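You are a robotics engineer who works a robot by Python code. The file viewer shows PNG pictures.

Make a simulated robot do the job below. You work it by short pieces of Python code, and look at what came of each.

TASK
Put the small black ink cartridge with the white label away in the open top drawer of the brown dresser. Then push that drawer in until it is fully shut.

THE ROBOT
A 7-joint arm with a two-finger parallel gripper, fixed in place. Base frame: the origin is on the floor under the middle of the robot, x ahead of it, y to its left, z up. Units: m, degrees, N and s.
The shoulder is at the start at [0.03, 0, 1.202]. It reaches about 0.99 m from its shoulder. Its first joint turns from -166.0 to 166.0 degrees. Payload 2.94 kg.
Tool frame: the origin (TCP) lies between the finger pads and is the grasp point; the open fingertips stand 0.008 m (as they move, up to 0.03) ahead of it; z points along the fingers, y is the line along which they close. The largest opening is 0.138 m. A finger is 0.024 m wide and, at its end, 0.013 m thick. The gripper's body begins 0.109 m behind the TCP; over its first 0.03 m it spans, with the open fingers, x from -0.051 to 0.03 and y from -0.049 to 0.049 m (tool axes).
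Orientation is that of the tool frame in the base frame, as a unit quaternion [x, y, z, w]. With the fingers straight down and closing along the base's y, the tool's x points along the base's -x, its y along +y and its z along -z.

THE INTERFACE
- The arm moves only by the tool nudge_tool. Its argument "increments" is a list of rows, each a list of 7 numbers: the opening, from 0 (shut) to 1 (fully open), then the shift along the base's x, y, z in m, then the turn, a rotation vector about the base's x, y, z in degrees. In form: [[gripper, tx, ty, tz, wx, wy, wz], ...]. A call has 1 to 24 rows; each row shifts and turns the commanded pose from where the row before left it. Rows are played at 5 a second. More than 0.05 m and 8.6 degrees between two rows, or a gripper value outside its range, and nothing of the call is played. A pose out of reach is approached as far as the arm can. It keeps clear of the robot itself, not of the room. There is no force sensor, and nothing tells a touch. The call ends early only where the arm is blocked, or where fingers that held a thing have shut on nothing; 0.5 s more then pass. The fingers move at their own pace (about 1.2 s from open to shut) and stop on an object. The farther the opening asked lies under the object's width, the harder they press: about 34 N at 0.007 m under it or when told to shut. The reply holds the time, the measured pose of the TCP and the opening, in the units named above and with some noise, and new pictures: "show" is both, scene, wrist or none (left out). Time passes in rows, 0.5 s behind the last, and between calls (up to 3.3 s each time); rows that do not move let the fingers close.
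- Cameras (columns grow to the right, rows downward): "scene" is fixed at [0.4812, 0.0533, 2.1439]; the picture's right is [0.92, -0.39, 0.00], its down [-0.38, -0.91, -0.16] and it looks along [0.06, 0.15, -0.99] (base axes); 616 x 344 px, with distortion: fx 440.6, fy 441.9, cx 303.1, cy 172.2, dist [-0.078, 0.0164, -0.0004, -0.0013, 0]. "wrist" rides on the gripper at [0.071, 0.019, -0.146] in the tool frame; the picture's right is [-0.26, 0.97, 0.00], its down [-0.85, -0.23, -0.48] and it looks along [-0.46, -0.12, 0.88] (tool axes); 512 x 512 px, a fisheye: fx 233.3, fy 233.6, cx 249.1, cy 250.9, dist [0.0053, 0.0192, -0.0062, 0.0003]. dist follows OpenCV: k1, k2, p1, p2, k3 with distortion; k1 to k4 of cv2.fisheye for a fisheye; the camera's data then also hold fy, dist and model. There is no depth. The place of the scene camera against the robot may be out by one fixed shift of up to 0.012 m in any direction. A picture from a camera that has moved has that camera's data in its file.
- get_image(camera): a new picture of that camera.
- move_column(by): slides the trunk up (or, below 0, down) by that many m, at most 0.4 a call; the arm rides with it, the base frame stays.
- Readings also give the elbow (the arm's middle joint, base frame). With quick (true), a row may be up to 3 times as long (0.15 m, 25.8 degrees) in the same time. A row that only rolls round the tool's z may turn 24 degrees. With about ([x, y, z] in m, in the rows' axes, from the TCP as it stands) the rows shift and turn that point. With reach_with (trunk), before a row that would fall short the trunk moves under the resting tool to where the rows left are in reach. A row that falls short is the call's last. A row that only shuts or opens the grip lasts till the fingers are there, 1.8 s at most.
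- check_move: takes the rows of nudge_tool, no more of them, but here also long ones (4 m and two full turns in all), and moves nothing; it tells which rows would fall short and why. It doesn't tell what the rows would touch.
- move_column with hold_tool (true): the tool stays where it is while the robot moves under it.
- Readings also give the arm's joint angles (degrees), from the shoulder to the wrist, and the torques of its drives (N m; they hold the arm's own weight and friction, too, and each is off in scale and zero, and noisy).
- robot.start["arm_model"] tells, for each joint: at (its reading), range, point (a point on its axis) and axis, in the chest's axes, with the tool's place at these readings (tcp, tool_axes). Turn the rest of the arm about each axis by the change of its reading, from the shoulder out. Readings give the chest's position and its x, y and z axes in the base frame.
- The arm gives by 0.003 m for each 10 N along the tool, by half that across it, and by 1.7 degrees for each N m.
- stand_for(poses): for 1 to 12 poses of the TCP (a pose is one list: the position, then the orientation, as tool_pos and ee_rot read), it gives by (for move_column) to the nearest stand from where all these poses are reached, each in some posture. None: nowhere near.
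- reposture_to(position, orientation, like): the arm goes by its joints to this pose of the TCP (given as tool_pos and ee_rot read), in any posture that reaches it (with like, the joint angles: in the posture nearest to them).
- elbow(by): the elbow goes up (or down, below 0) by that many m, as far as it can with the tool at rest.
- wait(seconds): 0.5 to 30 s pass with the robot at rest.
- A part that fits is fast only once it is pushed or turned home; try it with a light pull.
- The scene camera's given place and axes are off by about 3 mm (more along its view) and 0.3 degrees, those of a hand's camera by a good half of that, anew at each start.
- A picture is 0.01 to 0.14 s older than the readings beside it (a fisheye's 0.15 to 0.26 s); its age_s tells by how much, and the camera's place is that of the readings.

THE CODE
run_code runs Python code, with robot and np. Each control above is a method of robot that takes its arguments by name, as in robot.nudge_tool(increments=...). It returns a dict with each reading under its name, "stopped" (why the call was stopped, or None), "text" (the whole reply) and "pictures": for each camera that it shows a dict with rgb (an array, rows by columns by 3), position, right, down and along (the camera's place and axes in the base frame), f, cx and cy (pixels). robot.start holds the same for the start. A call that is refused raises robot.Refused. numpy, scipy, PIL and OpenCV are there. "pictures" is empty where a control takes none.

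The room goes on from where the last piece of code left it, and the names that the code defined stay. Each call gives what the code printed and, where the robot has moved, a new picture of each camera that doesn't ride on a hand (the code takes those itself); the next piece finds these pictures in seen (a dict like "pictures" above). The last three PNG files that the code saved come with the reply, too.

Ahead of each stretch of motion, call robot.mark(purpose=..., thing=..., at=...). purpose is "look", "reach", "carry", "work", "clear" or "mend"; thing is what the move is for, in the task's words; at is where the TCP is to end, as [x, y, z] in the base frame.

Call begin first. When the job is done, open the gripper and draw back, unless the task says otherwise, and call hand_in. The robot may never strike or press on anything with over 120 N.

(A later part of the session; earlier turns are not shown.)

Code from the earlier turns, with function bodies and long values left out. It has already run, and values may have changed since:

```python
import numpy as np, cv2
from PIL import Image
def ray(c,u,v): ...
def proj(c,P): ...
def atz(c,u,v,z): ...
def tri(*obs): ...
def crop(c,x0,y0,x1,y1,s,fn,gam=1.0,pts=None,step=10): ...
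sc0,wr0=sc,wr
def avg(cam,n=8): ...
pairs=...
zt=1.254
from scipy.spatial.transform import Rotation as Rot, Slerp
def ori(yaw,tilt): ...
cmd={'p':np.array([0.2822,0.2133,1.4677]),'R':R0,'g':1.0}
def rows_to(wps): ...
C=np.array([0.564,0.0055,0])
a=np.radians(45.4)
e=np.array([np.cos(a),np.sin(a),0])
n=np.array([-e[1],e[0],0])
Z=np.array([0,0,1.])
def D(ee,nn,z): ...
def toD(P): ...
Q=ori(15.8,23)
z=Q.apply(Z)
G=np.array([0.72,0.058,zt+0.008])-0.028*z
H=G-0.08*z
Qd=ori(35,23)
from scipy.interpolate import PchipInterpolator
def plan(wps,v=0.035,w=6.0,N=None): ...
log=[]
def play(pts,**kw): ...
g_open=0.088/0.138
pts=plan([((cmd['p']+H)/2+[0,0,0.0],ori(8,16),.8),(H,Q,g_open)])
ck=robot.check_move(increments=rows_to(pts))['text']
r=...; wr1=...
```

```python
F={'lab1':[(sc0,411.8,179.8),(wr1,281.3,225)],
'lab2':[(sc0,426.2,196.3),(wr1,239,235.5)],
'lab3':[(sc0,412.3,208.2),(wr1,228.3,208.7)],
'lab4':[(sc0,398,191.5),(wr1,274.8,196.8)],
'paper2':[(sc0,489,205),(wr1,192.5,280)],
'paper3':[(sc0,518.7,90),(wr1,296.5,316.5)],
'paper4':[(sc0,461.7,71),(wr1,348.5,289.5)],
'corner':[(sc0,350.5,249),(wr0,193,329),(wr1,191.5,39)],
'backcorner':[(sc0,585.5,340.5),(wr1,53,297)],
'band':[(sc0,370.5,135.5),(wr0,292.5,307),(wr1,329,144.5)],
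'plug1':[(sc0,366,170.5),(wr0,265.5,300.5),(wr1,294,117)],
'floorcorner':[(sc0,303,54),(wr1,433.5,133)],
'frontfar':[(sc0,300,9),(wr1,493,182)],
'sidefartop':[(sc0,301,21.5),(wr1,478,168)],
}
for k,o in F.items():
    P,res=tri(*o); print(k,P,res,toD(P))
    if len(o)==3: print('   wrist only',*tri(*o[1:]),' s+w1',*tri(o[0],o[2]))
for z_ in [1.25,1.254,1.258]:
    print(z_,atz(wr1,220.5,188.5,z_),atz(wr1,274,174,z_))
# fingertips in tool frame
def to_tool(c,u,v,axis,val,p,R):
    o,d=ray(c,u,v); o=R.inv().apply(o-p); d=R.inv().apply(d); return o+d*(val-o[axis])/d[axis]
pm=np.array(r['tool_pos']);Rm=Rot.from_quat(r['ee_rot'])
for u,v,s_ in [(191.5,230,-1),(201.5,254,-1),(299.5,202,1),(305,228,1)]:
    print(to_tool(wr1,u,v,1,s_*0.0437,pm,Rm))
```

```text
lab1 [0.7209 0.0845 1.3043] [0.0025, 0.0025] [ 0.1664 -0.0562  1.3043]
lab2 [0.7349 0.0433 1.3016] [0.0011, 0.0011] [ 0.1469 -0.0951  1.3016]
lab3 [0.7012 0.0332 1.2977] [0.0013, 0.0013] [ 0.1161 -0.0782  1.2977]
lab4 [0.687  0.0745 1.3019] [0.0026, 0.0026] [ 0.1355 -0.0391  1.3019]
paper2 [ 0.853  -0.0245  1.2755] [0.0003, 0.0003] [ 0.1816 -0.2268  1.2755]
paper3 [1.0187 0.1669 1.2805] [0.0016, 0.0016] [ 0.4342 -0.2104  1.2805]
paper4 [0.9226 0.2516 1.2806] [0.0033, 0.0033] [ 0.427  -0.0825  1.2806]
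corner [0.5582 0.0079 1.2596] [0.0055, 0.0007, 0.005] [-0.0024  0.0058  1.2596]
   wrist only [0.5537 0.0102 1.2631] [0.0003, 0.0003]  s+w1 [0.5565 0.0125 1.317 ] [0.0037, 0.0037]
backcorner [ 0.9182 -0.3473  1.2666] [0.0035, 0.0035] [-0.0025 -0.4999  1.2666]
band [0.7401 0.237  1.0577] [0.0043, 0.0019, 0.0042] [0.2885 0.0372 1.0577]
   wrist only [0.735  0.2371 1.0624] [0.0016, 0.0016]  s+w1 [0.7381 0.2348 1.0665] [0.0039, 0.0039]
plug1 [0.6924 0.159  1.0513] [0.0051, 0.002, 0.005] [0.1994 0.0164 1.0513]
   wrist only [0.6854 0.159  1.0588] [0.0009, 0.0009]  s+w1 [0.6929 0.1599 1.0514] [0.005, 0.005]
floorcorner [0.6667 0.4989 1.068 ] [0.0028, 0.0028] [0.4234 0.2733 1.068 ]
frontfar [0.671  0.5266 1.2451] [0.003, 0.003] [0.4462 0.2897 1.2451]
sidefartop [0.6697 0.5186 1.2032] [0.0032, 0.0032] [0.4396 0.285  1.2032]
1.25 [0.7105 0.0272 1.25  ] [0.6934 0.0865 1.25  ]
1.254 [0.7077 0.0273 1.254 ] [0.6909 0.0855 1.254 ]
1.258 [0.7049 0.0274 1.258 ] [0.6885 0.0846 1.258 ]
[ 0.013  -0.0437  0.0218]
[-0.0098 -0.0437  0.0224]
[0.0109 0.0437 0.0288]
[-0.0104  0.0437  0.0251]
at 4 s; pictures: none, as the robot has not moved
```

```python
from scipy.optimize import least_squares
def adj(c,dp,dr):
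    c2=dict(c); M=np.array([c['right'],c['down'],c['along']]).T
    U,_,Vt=np.linalg.svd(M); M=U@Vt
    c2['position']=c['position']+M@dp; M2=M@Rot.from_rotvec(dr,degrees=True).as_matrix()
    c2['right'],c2['down'],c2['along']=M2.T; return c2
cams={'s':sc0,'w0':wr0,'w1':wr1}
def nm(c): return [k for k,v in cams.items() if v is c][0]
OB={k:[(nm(c),u,v) for c,u,v in o] for k,o in F.items()}
SIG={k:0.7 for k in OB}; SIG.update(lab1=.4,lab2=.4,lab3=.4,lab4=.4,floorcorner=1.5,frontfar=1.3,sidefartop=1.3,corner=1.0)
OB['cb3']=[('w1',220.5,188.5)];OB['cb4']=[('w1',274,174)]
OB['ct3']=[('w1',219.7,207.3),('s',413.5,212.5)];OB['ct4']=[('w1',281.5,191.3),('s',394.3,189.5)]
def cons(P):
    z=P['corner'][2]; r=[(P['backcorner'][2]-z)/.001]
    r+=[(P[k][2]-z-0.004)/.002 for k in ['paper2']]
    r+=[(P[k][2]-P['paper2'][2])/.0005 for k in ['paper3','paper4']]
    r+=[(P[k][2]-P['lab1'][2])/.0003 for k in ['lab2','lab3','lab4']]
    r+=[(P[k][2]-P['lab1'][2]+.001)/.0007 for k in ['ct3','ct4']]
    for b,t in [('cb3','ct3'),('cb4','ct4')]:
        r+=[(P[b][2]-z-.001)/.001,*((P[b]-P[t])[:2]/.0005)]
    return r
def bundle(cons,verbose=True):
    keys=list(OB); ws=[k for k in cams if k[0]=='w']
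    X0=[]
    for k in keys:
        o=OB[k]
        X0.append(tri(*[(cams[c],u,v) for c,u,v in o])[0] if len(o)>1 else atz(cams[o[0][0]],o[0][1],o[0][2],1.26))
    nc=12+6*len(ws)
    sg=np.array([.006,.006,.008,.25,.25,.25,.0015,.0015,.002,.15,.15,.15]+[.0004]*3*0+sum([[.0004]*3+[.1]*3 for w in ws],[]))
    def un(x):
        y=x[:nc]*sg; cs={k:adj(c,y[:3],y[3:6]) for k,c in cams.items() if k[0]=='s'}
        for i,w in enumerate(ws): cs[w]=adj(cams[w],y[6:9]+y[12+6*i:15+6*i],y[9:12]+y[15+6*i:18+6*i])
        return cs,dict(zip(keys,x[nc:].reshape(-1,3)))
    def f(x):
        cs,P=un(x); r=list(x[:nc])
        for k in keys:
            for c,u,v in OB[k]: r+=list((proj(cs[c],P[k])-[u,v])/SIG.get(k,.8))
        return np.array(r+cons(P))
    s=least_squares(f,np.r_[np.zeros(nc),np.ravel(X0)],x_scale=np.r_[np.ones(nc),np.full(3*len(keys),.002)],loss='soft_l1',f_scale=2)
    cs,P=un(s.x); sd=np.sqrt(np.diag(np.linalg.inv(s.jac.T@s.jac)))[nc:].reshape(-1,3)
    if verbose:
        print('cost',s.cost,'cam',(s.x[:nc]*sg)[:12])
        for k,d in zip(keys,sd): print(k,P[k],'sd',d,'D',toD(P[k]),[np.round(proj(cs[c],P[k])-[u,v],1).tolist() for c,u,v in OB[k]])
    return cs,P
cs,P=bundle(cons)
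```

```text
cost 13.516141617652437 cam [-0.0045 -0.0007 -0.0048 -0.0328 -0.2017  0.178  -0.     -0.0002 -0.0005
 -0.1112 -0.0562 -0.1601]
lab1 [0.7147 0.0845 1.3091] sd [0.0027 0.0018 0.0028] D [ 0.1621 -0.0518  1.3091] [[0.1, -0.3], [-0.1, -0.1]]
lab2 [0.7267 0.0435 1.3092] sd [0.0028 0.0017 0.0028] D [ 0.1413 -0.0892  1.3092] [[0.3, 0.2], [0.2, -0.1]]
lab3 [0.6917 0.0339 1.3091] sd [0.0025 0.0017 0.0029] D [ 0.1099 -0.071   1.3091] [[-0.0, 0.1], [0.0, 0.1]]
lab4 [0.6801 0.0743 1.3092] sd [0.0024 0.0017 0.0029] D [ 0.1305 -0.0343  1.3092] [[-0.0, -0.1], [-0.1, -0.0]]
paper2 [ 0.8442 -0.0231  1.2816] sd [0.0039 0.0021 0.0033] D [ 0.1764 -0.2196  1.2816] [[0.2, 0.3], [0.3, -0.2]]
paper3 [1.0133 0.1669 1.2817] sd [0.0053 0.0027 0.0033] D [ 0.4304 -0.2066  1.2817] [[0.1, -0.1], [-0.1, -0.4]]
paper4 [0.9182 0.2517 1.2816] sd [0.0044 0.0031 0.0033] D [ 0.424  -0.0793  1.2816] [[-0.4, -0.2], [-0.4, 0.2]]
corner [0.5537 0.0105 1.2758] sd [0.002  0.0018 0.0033] D [-0.0036  0.0109  1.2758] [[-0.7, -0.5], [-0.9, 3.2], [0.0, -0.1]]
backcorner [ 0.9085 -0.341   1.2752] sd [0.0047 0.0046 0.0034] D [-0.0048 -0.4886  1.2752] [[-0.4, 0.2], [-0.0, 1.1]]
band [0.7353 0.2361 1.0638] sd [0.0031 0.0027 0.0055] D [0.2845 0.0399 1.0638] [[0.1, 0.0], [0.1, 0.1], [-0.0, -0.1]]
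plug1 [0.6872 0.1585 1.0585] sd [0.0029 0.0023 0.0057] D [0.1955 0.0197 1.0585] [[-0.3, 0.6], [0.3, -0.2], [0.1, 0.5]]
floorcorner [0.6653 0.5069 1.0583] sd [0.0042 0.0088 0.0107] D [0.4281 0.2799 1.0583] [[0.2, -0.1], [0.1, -0.2]]
frontfar [0.6694 0.5337 1.2398] sd [0.0034 0.0069 0.0056] D [0.4501 0.2959 1.2398] [[-0.1, 0.0], [-0.1, 0.1]]
sidefartop [0.6681 0.5259 1.1969] sd [0.0035 0.0071 0.0063] D [0.4436 0.2913 1.1969] [[-0.1, 0.0], [-0.1, 0.1]]
cb3 [0.6911 0.0267 1.2772] sd [0.0025 0.0017 0.0033] D [ 0.1044 -0.0756  1.2772] [[-0.5, -0.5]]
cb4 [0.6758 0.0796 1.2771] sd [0.0024 0.0018 0.0033] D [ 0.1313 -0.0276  1.2771] [[0.5, -0.6]]
ct3 [0.691  0.0265 1.3079] sd [0.0025 0.0017 0.0029] D [ 0.1041 -0.0756  1.3079] [[0.3, 0.4], [-0.1, -0.4]]
ct4 [0.6756 0.0798 1.3079] sd [0.0024 0.0018 0.0029] D [ 0.1313 -0.0273  1.3079] [[-0.3, 0.5], [0.3, 0.2]]
at 4 s; pictures: none, as the robot has not moved
```

```python
crop(wr0,165,305,260,365,12,'w.png',.8,step=5)
crop(wr0,100,180,230,290,8,'w2.png',.7)
crop(wr1,30,0,220,140,6,'w3.png',.7)
OB['corner']=[o for o in OB['corner'] if o[0]!='w0']
cs,P=bundle(cons)
```

```text
cost 8.169804127490742 cam [-0.0036  0.0011  0.0002  0.0381 -0.2163  0.149   0.      0.0001 -0.0001
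 -0.0595 -0.0313 -0.188 ]
lab1 [0.7134 0.0841 1.3109] sd [0.0026 0.0018 0.0028] D [ 0.1608 -0.0512  1.3109] [[0.1, -0.2], [-0.1, -0.1]]
lab2 [0.7253 0.0435 1.3109] sd [0.0027 0.0017 0.0028] D [ 0.1403 -0.0882  1.3109] [[0.2, 0.2], [0.2, -0.1]]
lab3 [0.6906 0.034  1.3109] sd [0.0025 0.0017 0.0028] D [ 0.1092 -0.0702  1.3109] [[-0.0, 0.1], [0.0, 0.1]]
lab4 [0.6791 0.074  1.3109] sd [0.0024 0.0017 0.0028] D [ 0.1296 -0.0339  1.3109] [[-0.0, -0.1], [-0.0, -0.0]]
paper2 [ 0.842  -0.0224  1.2834] sd [0.0038 0.0021 0.0032] D [ 0.1753 -0.2176  1.2834] [[0.2, 0.3], [0.3, -0.2]]
paper3 [1.0098 0.166  1.2835] sd [0.0052 0.0027 0.0032] D [ 0.4273 -0.2047  1.2835] [[0.1, -0.1], [-0.0, -0.3]]
paper4 [0.9153 0.2501 1.2834] sd [0.0043 0.0031 0.0032] D [ 0.4208 -0.0784  1.2834] [[-0.4, -0.2], [-0.3, 0.3]]
corner [0.5544 0.0106 1.2786] sd [0.002  0.0018 0.0032] D [-0.0031  0.0105  1.2786] [[-0.4, -0.6], [-0.2, 0.1]]
backcorner [ 0.9055 -0.337   1.2779] sd [0.0047 0.0046 0.0034] D [-0.0041 -0.4836  1.2779] [[-0.4, 0.1], [-0.2, 1.3]]
band [0.7355 0.2364 1.0626] sd [0.0031 0.0027 0.0055] D [0.2848 0.04   1.0626] [[0.1, -0.3], [-0.0, 0.3], [-0.1, -0.4]]
plug1 [0.6878 0.1589 1.0564] sd [0.0028 0.0023 0.0057] D [0.1962 0.0196 1.0564] [[-0.3, 0.4], [0.2, -0.1], [-0.0, 0.3]]
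floorcorner [0.6647 0.5043 1.0603] sd [0.0042 0.0087 0.0106] D [0.4259 0.2785 1.0603] [[0.2, -0.1], [0.1, -0.2]]
frontfar [0.6687 0.5306 1.241 ] sd [0.0034 0.0068 0.0055] D [0.4474 0.2942 1.241 ] [[-0.1, 0.0], [-0.1, 0.1]]
sidefartop [0.6674 0.5229 1.1983] sd [0.0034 0.007  0.0063] D [0.441  0.2897 1.1983] [[-0.1, 0.0], [-0.1, 0.1]]
cb3 [0.6899 0.0269 1.2799] sd [0.0025 0.0017 0.0033] D [ 0.1036 -0.0746  1.2799] [[-0.5, -0.3]]
cb4 [0.6748 0.0791 1.2798] sd [0.0024 0.0018 0.0033] D [ 0.1302 -0.0272  1.2798] [[0.6, -0.4]]
ct3 [0.6898 0.0267 1.3098] sd [0.0025 0.0017 0.0029] D [ 0.1034 -0.0747  1.3098] [[0.3, 0.3], [-0.2, -0.4]]
ct4 [0.6746 0.0793 1.3098] sd [0.0024 0.0018 0.0029] D [ 0.1302 -0.0269  1.3098] [[-0.3, 0.4], [0.3, 0.3]]
at 4 s; pictures: w.png, w2.png, w3.png
```

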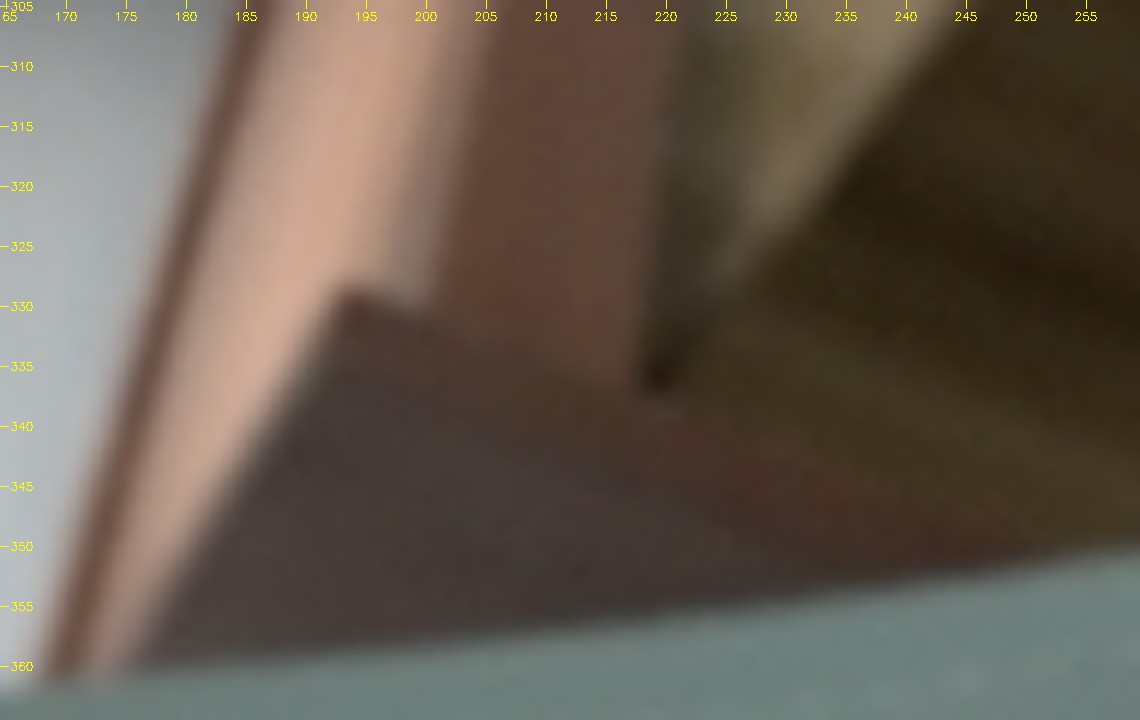

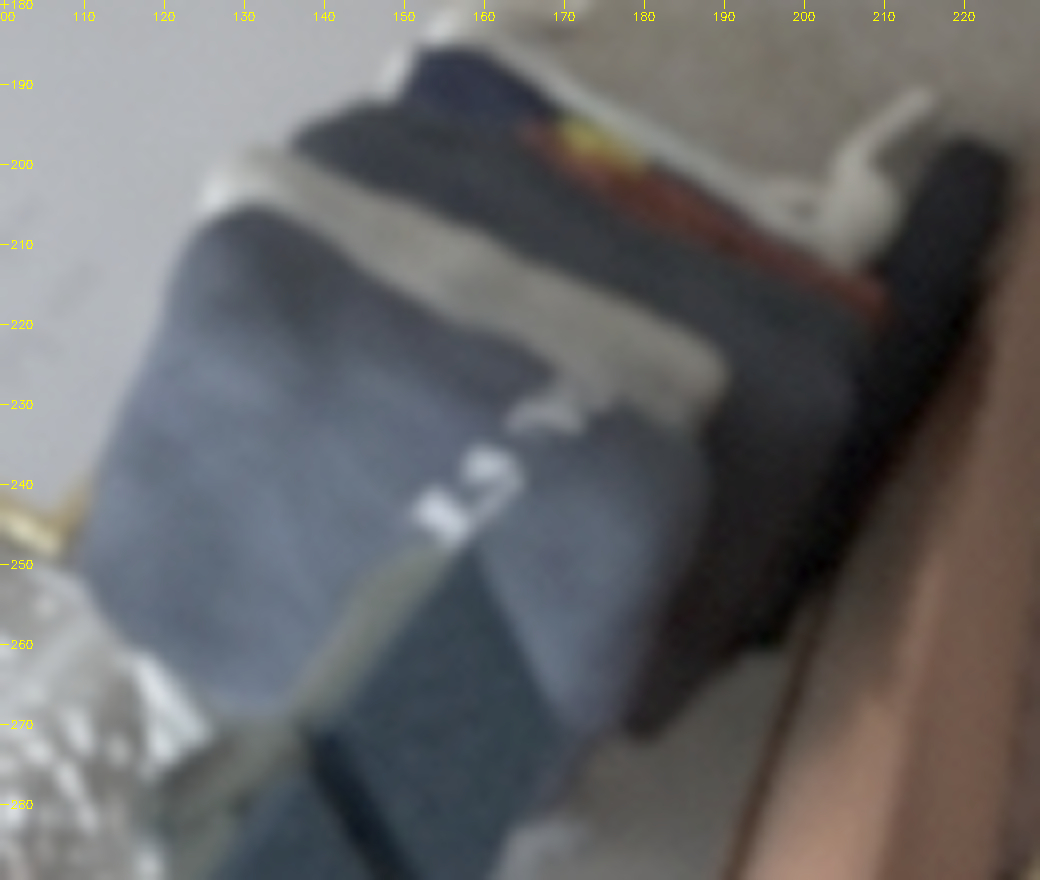

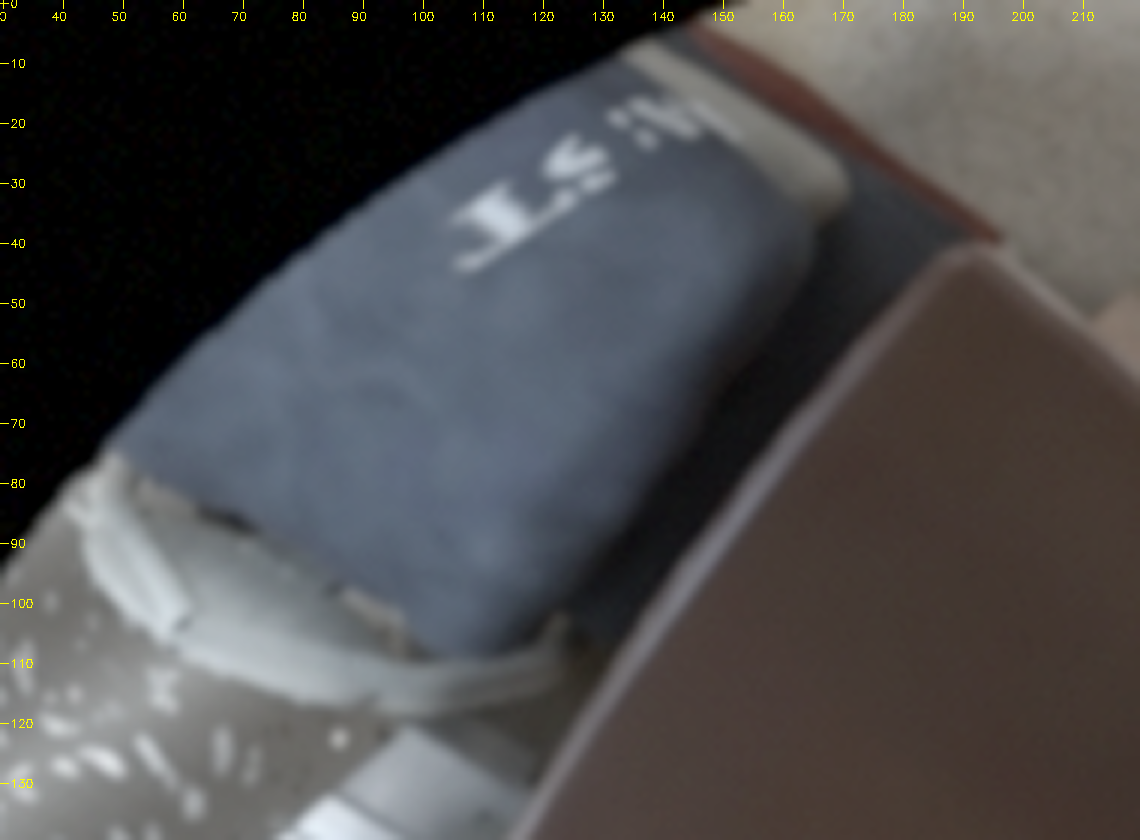

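```python
OB['corner'].append(('w0',190.5,334))
cs,P=bundle(cons)
cen=np.mean([P['lab%d'%i] for i in (1,2,3,4)],0)
lv=(P['lab1']-P['lab2']+P['lab4']-P['lab3']); sv=(P['lab1']-P['lab4']+P['lab2']-P['lab3'])
print(cen,np.degrees(np.arctan2(lv[1],lv[0]))-90,np.degrees(np.arctan2(sv[1],sv[0])),np.linalg.norm(P['ct3']-P['ct4']))
```

```text
cost 8.675663626878755 cam [-0.0036  0.0014  0.0003  0.0547 -0.2243  0.1232  0.0001  0.0002 -0.0001
 -0.0417 -0.0084 -0.2178]
lab1 [0.7132 0.0841 1.3111] sd [0.0026 0.0018 0.0027] D [ 0.1607 -0.051   1.3111] [[0.0, -0.2], [-0.1, -0.1]]
lab2 [0.7251 0.0436 1.3111] sd [0.0027 0.0017 0.0027] D [ 0.1402 -0.088   1.3111] [[0.2, 0.2], [0.2, -0.1]]
lab3 [0.6905 0.034  1.3111] sd [0.0024 0.0017 0.0027] D [ 0.1091 -0.07    1.3111] [[-0.0, 0.1], [0.0, 0.0]]
lab4 [0.679  0.074  1.3111] sd [0.0023 0.0017 0.0027] D [ 0.1295 -0.0338  1.3111] [[0.0, -0.1], [-0.0, -0.0]]
paper2 [ 0.8419 -0.0222  1.2836] sd [0.0037 0.0021 0.0031] D [ 0.1754 -0.2173  1.2836] [[0.2, 0.3], [0.3, -0.2]]
paper3 [1.0095 0.1662 1.2836] sd [0.005  0.0026 0.0031] D [ 0.4272 -0.2043  1.2836] [[0.1, -0.1], [-0.0, -0.2]]
paper4 [0.915  0.2502 1.2835] sd [0.0042 0.003  0.0031] D [ 0.4207 -0.0781  1.2835] [[-0.5, -0.2], [-0.3, 0.4]]
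corner [0.5543 0.0105 1.2789] sd [0.0019 0.0018 0.003 ] D [-0.0033  0.0104  1.2789] [[-0.4, -0.5], [-0.5, 0.0], [0.8, -0.2]]
backcorner [ 0.9054 -0.3366  1.2782] sd [0.0045 0.0043 0.0032] D [-0.0039 -0.4832  1.2782] [[-0.4, 0.0], [-0.2, 1.3]]
band [0.7356 0.2368 1.0619] sd [0.0031 0.0027 0.0055] D [0.2852 0.0402 1.0619] [[0.1, -0.4], [-0.1, 0.3], [-0.1, -0.4]]
plug1 [0.6879 0.1593 1.0557] sd [0.0028 0.0023 0.0057] D [0.1965 0.0197 1.0557] [[-0.3, 0.3], [0.1, -0.1], [0.0, 0.3]]
floorcorner [0.6644 0.5045 1.0601] sd [0.0042 0.0086 0.0106] D [0.4258 0.2789 1.0601] [[0.2, -0.1], [0.1, -0.2]]
frontfar [0.6683 0.5307 1.2409] sd [0.0033 0.0066 0.0055] D [0.4472 0.2945 1.2409] [[-0.1, 0.0], [-0.1, 0.1]]
sidefartop [0.6671 0.5231 1.1983] sd [0.0034 0.0068 0.0062] D [0.4409 0.29   1.1983] [[-0.1, 0.0], [-0.1, 0.1]]
cb3 [0.6897 0.0269 1.2802] sd [0.0025 0.0017 0.0031] D [ 0.1035 -0.0745  1.2802] [[-0.5, -0.3]]
cb4 [0.6746 0.0791 1.2801] sd [0.0023 0.0018 0.0031] D [ 0.1301 -0.027   1.2801] [[0.6, -0.4]]
ct3 [0.6896 0.0267 1.31  ] sd [0.0024 0.0017 0.0028] D [ 0.1033 -0.0745  1.31  ] [[0.3, 0.3], [-0.2, -0.4]]
ct4 [0.6744 0.0793 1.31  ] sd [0.0023 0.0018 0.0028] D [ 0.1301 -0.0268  1.31  ] [[-0.3, 0.4], [0.3, 0.4]]
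[0.7019 0.0589 1.3111] 16.26762237815514 15.951452635608073 0.05474827012787945
at 4 s; pictures: none, as the robot has not moved
```

```python
zt=1.279
Q=ori(16.1,23); z=Q.apply(Z); hd=np.array([np.cos(np.radians(16.1)),np.sin(np.radians(16.1)),0])
tip=np.array([cen[0],cen[1],zt+0.0105])+0.004*hd; G=tip-0.028*z
robot.mark(purpose='reach',thing='small black ink cartridge',at=[float(x) for x in G])
r=play(plan([(G,Q,g_open)],N=4))
wr2=avg('wrist',3)
w2a=adj(wr2,np.zeros(3),np.array([-.04,-.01,-.22]))
crop(wr2,150,150,350,310,6,'w.png',.6,pts=[proj(w2a,P[k]) for k in ['lab1','lab2','lab3','lab4','cb3','cb4','paper2']])
```

```text
time_s: 4.8
tool_pos: [0.6954, 0.0588, 1.3148]
ee_rot: [-0.138, 0.971, 0.027, 0.196]
width: 0.0874
joint angles: [-8.0, 32.5, -10.2, 50.7, 11.9, 75.3, -16.5]
joint torques: [-0.37, -18.85, -0.64, -8.57, 0.15, -0.79, 0.06]
elbow: [0.2503, 0.0275, 1.4898]
joints allow a turn about the tool's z of: [200.0, -160.0]
trunk travel left (down, up): [-0.423, 0.031]
chest position: [-0.0, 0.0003, 1.2016]
chest axes: [[1.0, 0.0, 0.0001], [0.0, 1.0, 0.0], [-0.0001, 0.0, 1.0]]
cmd [0.6953 0.057  1.3153] err [ 0.0001  0.0018 -0.0005] [-0.144   0.1556  0.0582]
at 5 s; pictures: scene, w.png
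```

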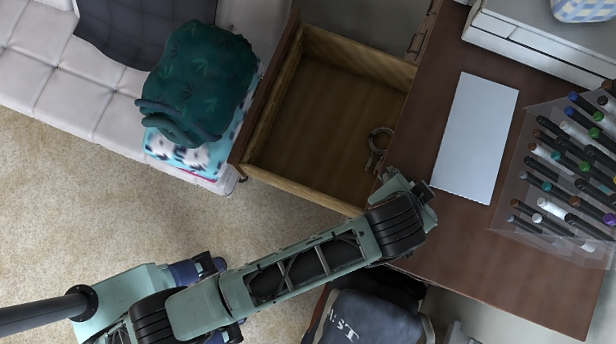

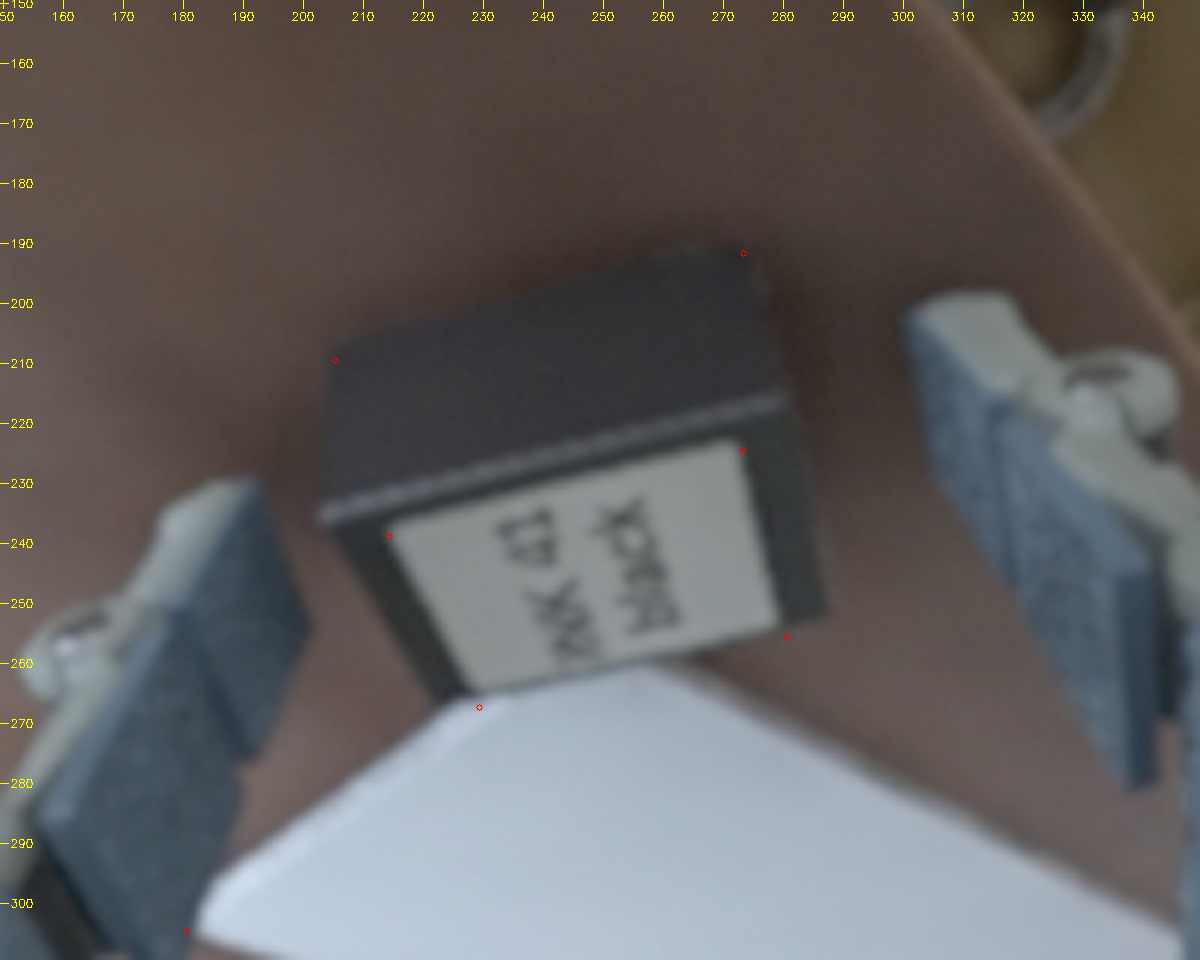

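```python
cams['w2']=wr2
for k,(u,v) in {'lab1':(279.7,253.3),'lab2':(229,265.5),'lab3':(213.8,237),'lab4':(272.8,222.5),'cb3':(204.8,208),'cb4':(273,190),'paper2':(181.5,304),'ct3':(202.5,235.3),'ct4':(281.5,215.5)}.items(): OB[k].append(('w2',u,v))
cs,P=bundle(cons)
cen=np.mean([P['lab%d'%i] for i in (1,2,3,4)],0)
print(cen, Q.inv().apply(cen-[0,0,.015]-np.array(r['tool_pos'])))
```

```text
cost 12.024353394054046 cam [-0.0032  0.001  -0.001   0.0197 -0.2558  0.1024 -0.      0.0001  0.0002
 -0.0108 -0.0099 -0.1974]
lab1 [0.7138 0.084  1.3093] sd [0.0024 0.0017 0.0024] D [ 0.161  -0.0515  1.3093] [[0.0, -0.1], [-0.3, -0.3], [0.2, 0.2]]
lab2 [0.7259 0.0434 1.3094] sd [0.0025 0.0016 0.0024] D [ 0.1407 -0.0887  1.3094] [[0.3, 0.2], [0.2, -0.2], [-0.0, 0.0]]
lab3 [0.6912 0.0338 1.3093] sd [0.0023 0.0016 0.0024] D [ 0.1095 -0.0707  1.3093] [[0.0, 0.1], [-0.0, 0.0], [0.1, -0.0]]
lab4 [0.6796 0.0741 1.3094] sd [0.0022 0.0016 0.0024] D [ 0.13   -0.0341  1.3094] [[0.0, -0.2], [0.0, -0.0], [-0.1, -0.0]]
paper2 [ 0.8432 -0.022   1.282 ] sd [0.0035 0.0019 0.0028] D [ 0.1764 -0.2181  1.282 ] [[0.2, -0.0], [0.7, -0.0], [-0.6, -0.2]]
paper3 [1.0108 0.1665 1.282 ] sd [0.0048 0.0025 0.0028] D [ 0.4283 -0.2051  1.282 ] [[0.1, -0.0], [-0.0, -0.1]]
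paper4 [0.916  0.2507 1.2819] sd [0.004  0.0028 0.0028] D [ 0.4218 -0.0785  1.2819] [[-0.5, -0.1], [-0.3, 0.4]]
corner [0.5541 0.0101 1.2773] sd [0.0019 0.0017 0.0028] D [-0.0037  0.0103  1.2773] [[-0.5, -0.4], [-0.4, 0.1], [0.8, -0.4]]
backcorner [ 0.9066 -0.338   1.2766] sd [0.0043 0.0041 0.0029] D [-0.004  -0.4851  1.2766] [[-0.4, 0.1], [-0.1, 1.4]]
band [0.7355 0.2369 1.0606] sd [0.003  0.0026 0.0053] D [0.2852 0.0403 1.0606] [[0.0, -0.3], [-0.1, 0.2], [-0.1, -0.2]]
plug1 [0.6877 0.1592 1.0544] sd [0.0028 0.0023 0.0056] D [0.1963 0.0198 1.0544] [[-0.3, 0.4], [0.1, -0.2], [0.0, 0.4]]
floorcorner [0.6643 0.5055 1.0582] sd [0.0041 0.0086 0.0105] D [0.4264 0.2797 1.0582] [[0.1, -0.0], [0.1, -0.1]]
frontfar [0.6684 0.5319 1.2395] sd [0.0033 0.0065 0.0054] D [0.4481 0.2953 1.2395] [[-0.2, 0.0], [-0.1, 0.1]]
sidefartop [0.6671 0.5242 1.1968] sd [0.0034 0.0068 0.0061] D [0.4417 0.2908 1.1968] [[-0.2, 0.0], [-0.1, 0.1]]
cb3 [0.6902 0.0265 1.2785] sd [0.0023 0.0016 0.0028] D [ 0.1036 -0.0751  1.2785] [[-0.7, -0.2], [-0.0, 0.0]]
cb4 [0.6749 0.0793 1.2785] sd [0.0022 0.0017 0.0028] D [ 0.1304 -0.0272  1.2785] [[0.7, -0.5], [0.0, 0.0]]
ct3 [0.6901 0.0262 1.3083] sd [0.0023 0.0016 0.0025] D [ 0.1033 -0.0753  1.3083] [[-0.1, 0.1], [-0.2, -0.2], [0.5, 0.0]]
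ct4 [0.6747 0.0796 1.3082] sd [0.0022 0.0017 0.0025] D [ 0.1305 -0.0268  1.3082] [[-0.1, 0.1], [0.1, 0.3], [-0.3, 0.3]]
[0.7026 0.0588 1.3094] [ 0.0016 -0.002   0.0215]
at 5 s; pictures: none, as the robot has not moved
```

```python
g_hold=0.045/0.138
r=play([(cmd['p'],cmd['R'],g_hold)])
wr3=avg('wrist',2)
crop(wr3,150,150,350,310,5,'w.png',.6)
S=cs['s']
for k,(u,v,z_) in {'front outer near':(227,162,1.24),'front outer far':(294.5,7,1.24),'front inner near':(234,164,1.24),'front inner far':(300,9,1.24),
 'top corner':(350.5,249,1.277),'top edge mid':(398,120,1.277),'top edge far':(442,0,1.277),
 'floor far front':(303,54,1.052),'floor far back':(407,94,1.052),
 'side near top f':(248,163,1.197),'side near top b':(364,209,1.197),'side far top f':(302,22,1.197),'side far top b':(417,66,1.197)}.items():
    print(k,toD(atz(S,u,v,z_)))
for k,(a_,b_) in pairs.items():
    Pp,res=tri((S,*a_),(cs['w0'],*b_)); print(k,toD(Pp),res)
```

```text
time_s: 5.7
tool_pos: [0.6954, 0.0587, 1.3149]
ee_rot: [-0.138, 0.97, 0.028, 0.196]
width: 0.0559
joint angles: [-8.0, 32.5, -10.2, 50.7, 11.9, 75.2, -16.5]
joint torques: [-0.34, -19.05, -0.54, -8.76, 0.27, -0.67, -0.02]
elbow: [0.253, 0.0236, 1.487]
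joints allow a turn about the tool's z of: [200.0, -160.0]
trunk travel left (down, up): [-0.423, 0.031]
chest position: [0.0001, 0.0003, 1.2016]
chest axes: [[1.0, 0.0, 0.0], [0.0, 1.0, 0.0], [0.0, 0.0, 1.0]]
cmd [0.6953 0.057  1.3153] err [ 0.0001  0.0017 -0.0004] [-0.0297  0.1488  0.0967]
front outer near [0.0694 0.3089 1.24  ]
front outer far [0.4481 0.3081 1.24  ]
front inner near [0.0709 0.2936 1.24  ]
front inner far [0.4481 0.2949 1.24  ]
top corner [-0.004  0.009  1.277]
top edge mid [0.2738 0.0098 1.277 ]
top edge far [0.5644 0.0087 1.277 ]
floor far front [0.4288 0.2811 1.052 ]
floor far back [ 0.4263 -0.0111  1.052 ]
side near top f [0.0889 0.2753 1.197 ]
side near top b [0.0881 0.0041 1.197 ]
side far top f [0.4415 0.2878 1.197 ]
side far top b [0.4383 0.0034 1.197 ]
dresser top corner [-0.0028  0.0076  1.2606] [0.0009, 0.0009]
front outer top near [0.0696 0.3091 1.2396] [0.0002, 0.0002]
front outer top far [0.4716 0.3065 1.1546] [0.027, 0.027]
front inner top far [0.4647 0.2897 1.1676] [0.0267, 0.0267]
front bottom near [0.0727 0.3073 1.0224] [0.004, 0.004]
cable band [0.2852 0.0403 1.0595] [0.0004, 0.0004]
plug1 [0.197  0.0191 1.0543] [0.0006, 0.0006]
plug2 [ 0.1975 -0.0019  1.0642] [0.0001, 0.0001]
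leg foot [ 0.0124 -0.0105  0.0356] [0.0022, 0.0022]
floor far front corner [0.3807 0.2538 1.1272] [0.0204, 0.0204]
at 6 s; pictures: scene, w.png
```

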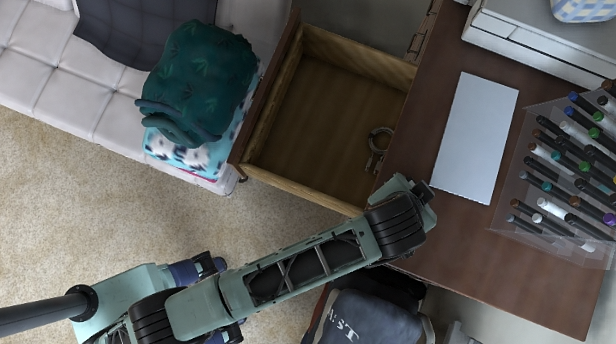

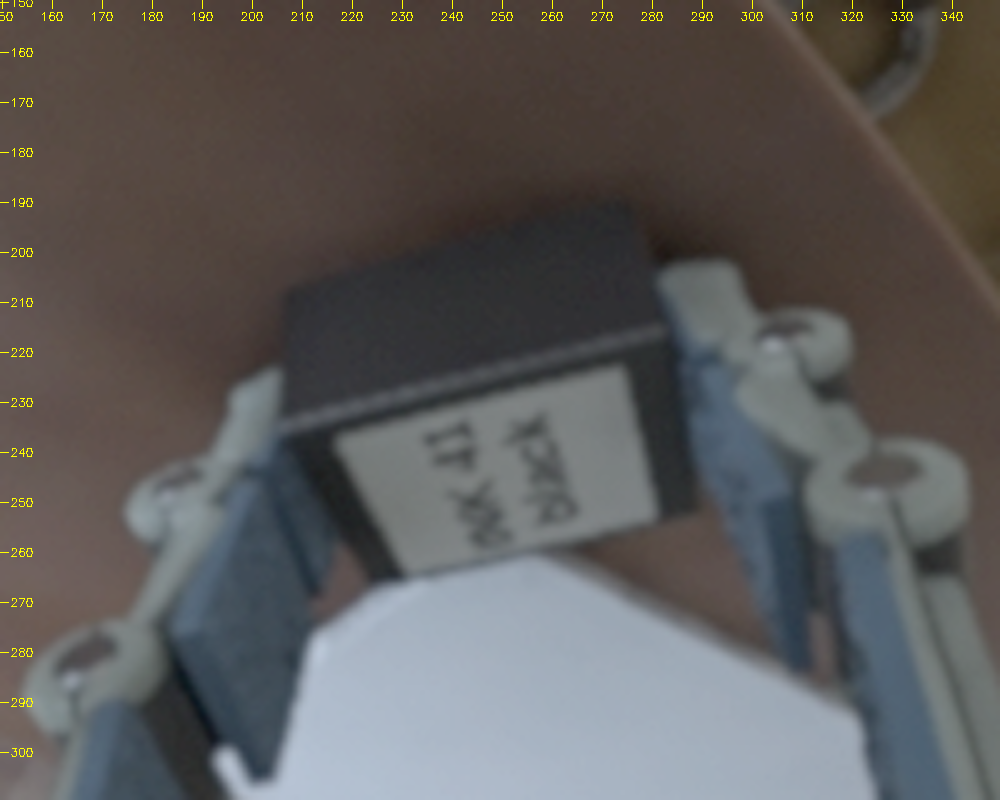

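```python
print(toD(cmd['p'])); hgrip=1.3149-1.2773
Qd=ori(45.4,23)
pts=plan([(D(.132,-.048,1.35),ori(17,23),g_hold),(D(.205,.085,1.347),ori(33,23),g_hold),(D(.275,.145,1.24),Qd,g_hold),(D(.295,.145,1.13),Qd,g_hold)],v=.03)
ck=robot.check_move(increments=rows_to(pts))['text'];print(len(pts),ck)
for p_ in pts: print(toD(p_[0]))
if ck.startswith('every'):
    robot.mark(purpose='carry',thing='small black ink cartridge',at=[float(x) for x in D(.295,.145,1.052+hgrip)])
    r=play(pts)
    wr4=avg('wrist',3); sc4=avg('scene',3)
    crop(wr4,0,0,512,400,2,'w.png',.6,step=20)
    Image.fromarray(sc4['rgb']).resize((616*2,344*2),Image.LANCZOS).save('s.png')
```

```text
[ 0.1288 -0.0573  1.3153]
17 every row is in reach
[ 0.1292 -0.0555  1.328 ]
[ 0.1314 -0.0494  1.3492]
[ 0.1377 -0.0342  1.3499]
[ 0.1493 -0.0084  1.3496]
[0.1645 0.0225 1.3491]
[0.1816 0.0532 1.3484]
[0.1988 0.0782 1.3474]
[0.2153 0.095  1.3434]
[0.2326 0.1109 1.3274]
[0.2493 0.1254 1.3029]
[0.2635 0.137  1.2744]
[0.2734 0.1441 1.2463]
[0.2794 0.1468 1.2206]
[0.2852 0.1479 1.1931]
[0.2905 0.1475 1.1638]
[0.2938 0.146  1.1409]
[0.295 0.145 1.13 ]
time_s: 9.6
tool_pos: [0.6693, 0.3169, 1.1291]
ee_rot: [-0.377, 0.904, 0.079, 0.184]
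width: 0.0559
joint angles: [-24.0, 42.6, -1.7, 63.7, 12.5, 52.8, -28.0]
joint torques: [-0.7, -20.97, -0.2, -9.06, 0.21, -0.62, 0.09]
elbow: [0.2748, 0.1084, 1.4472]
joints allow a turn about the tool's z of: [220.0, -170.0]
trunk travel left (down, up): [-0.423, 0.031]
chest position: [0.0001, 0.0003, 1.2019]
chest axes: [[1.0, 0.0, 0.0], [0.0, 1.0, 0.0], [0.0, 0.0, 1.0]]
cmd [0.6679 0.3174 1.13  ] err [ 0.0014 -0.0005 -0.0009] [ 0.2416  0.0914 -0.0765]
at 10 s; pictures: scene, w.png, s.png
```

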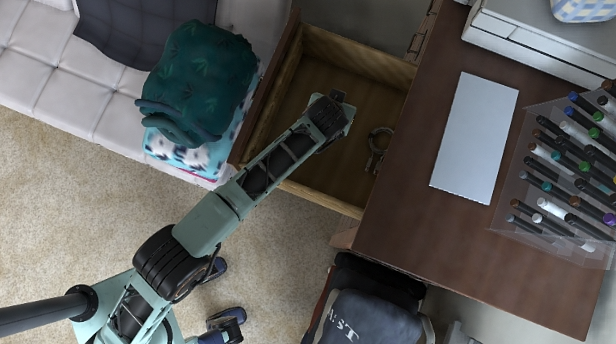

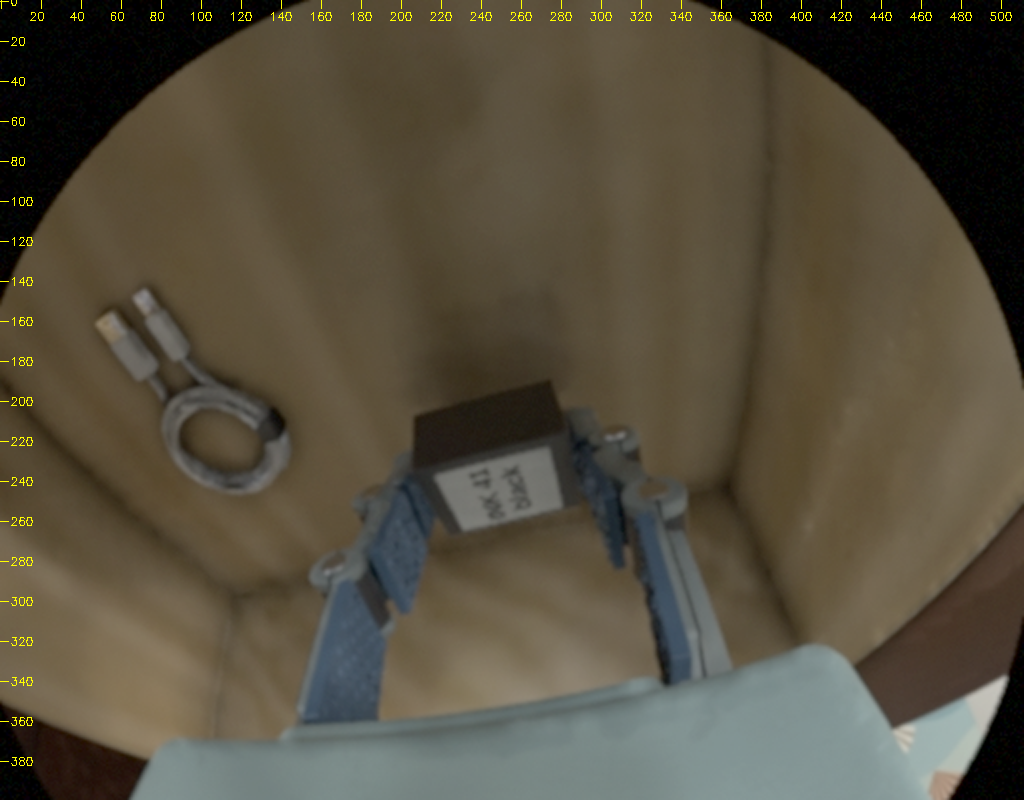

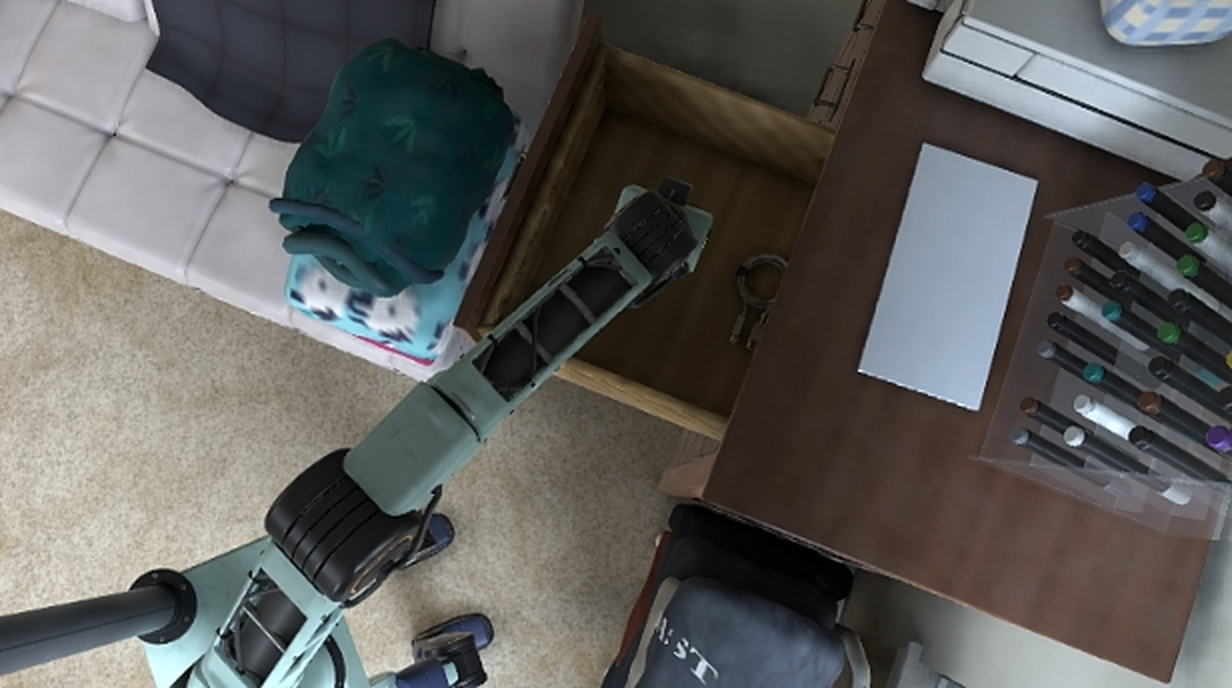

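```python
crop(wr4,35,130,160,260,8,'w.png',.6)
crop(sc4,355,118,405,180,16,'s.png',.6,step=5)
crop(wr2,275,100,350,180,12,'w2.png',.6,step=5)
```

```text
at 10 s; pictures: w.png, s.png, w2.png
```

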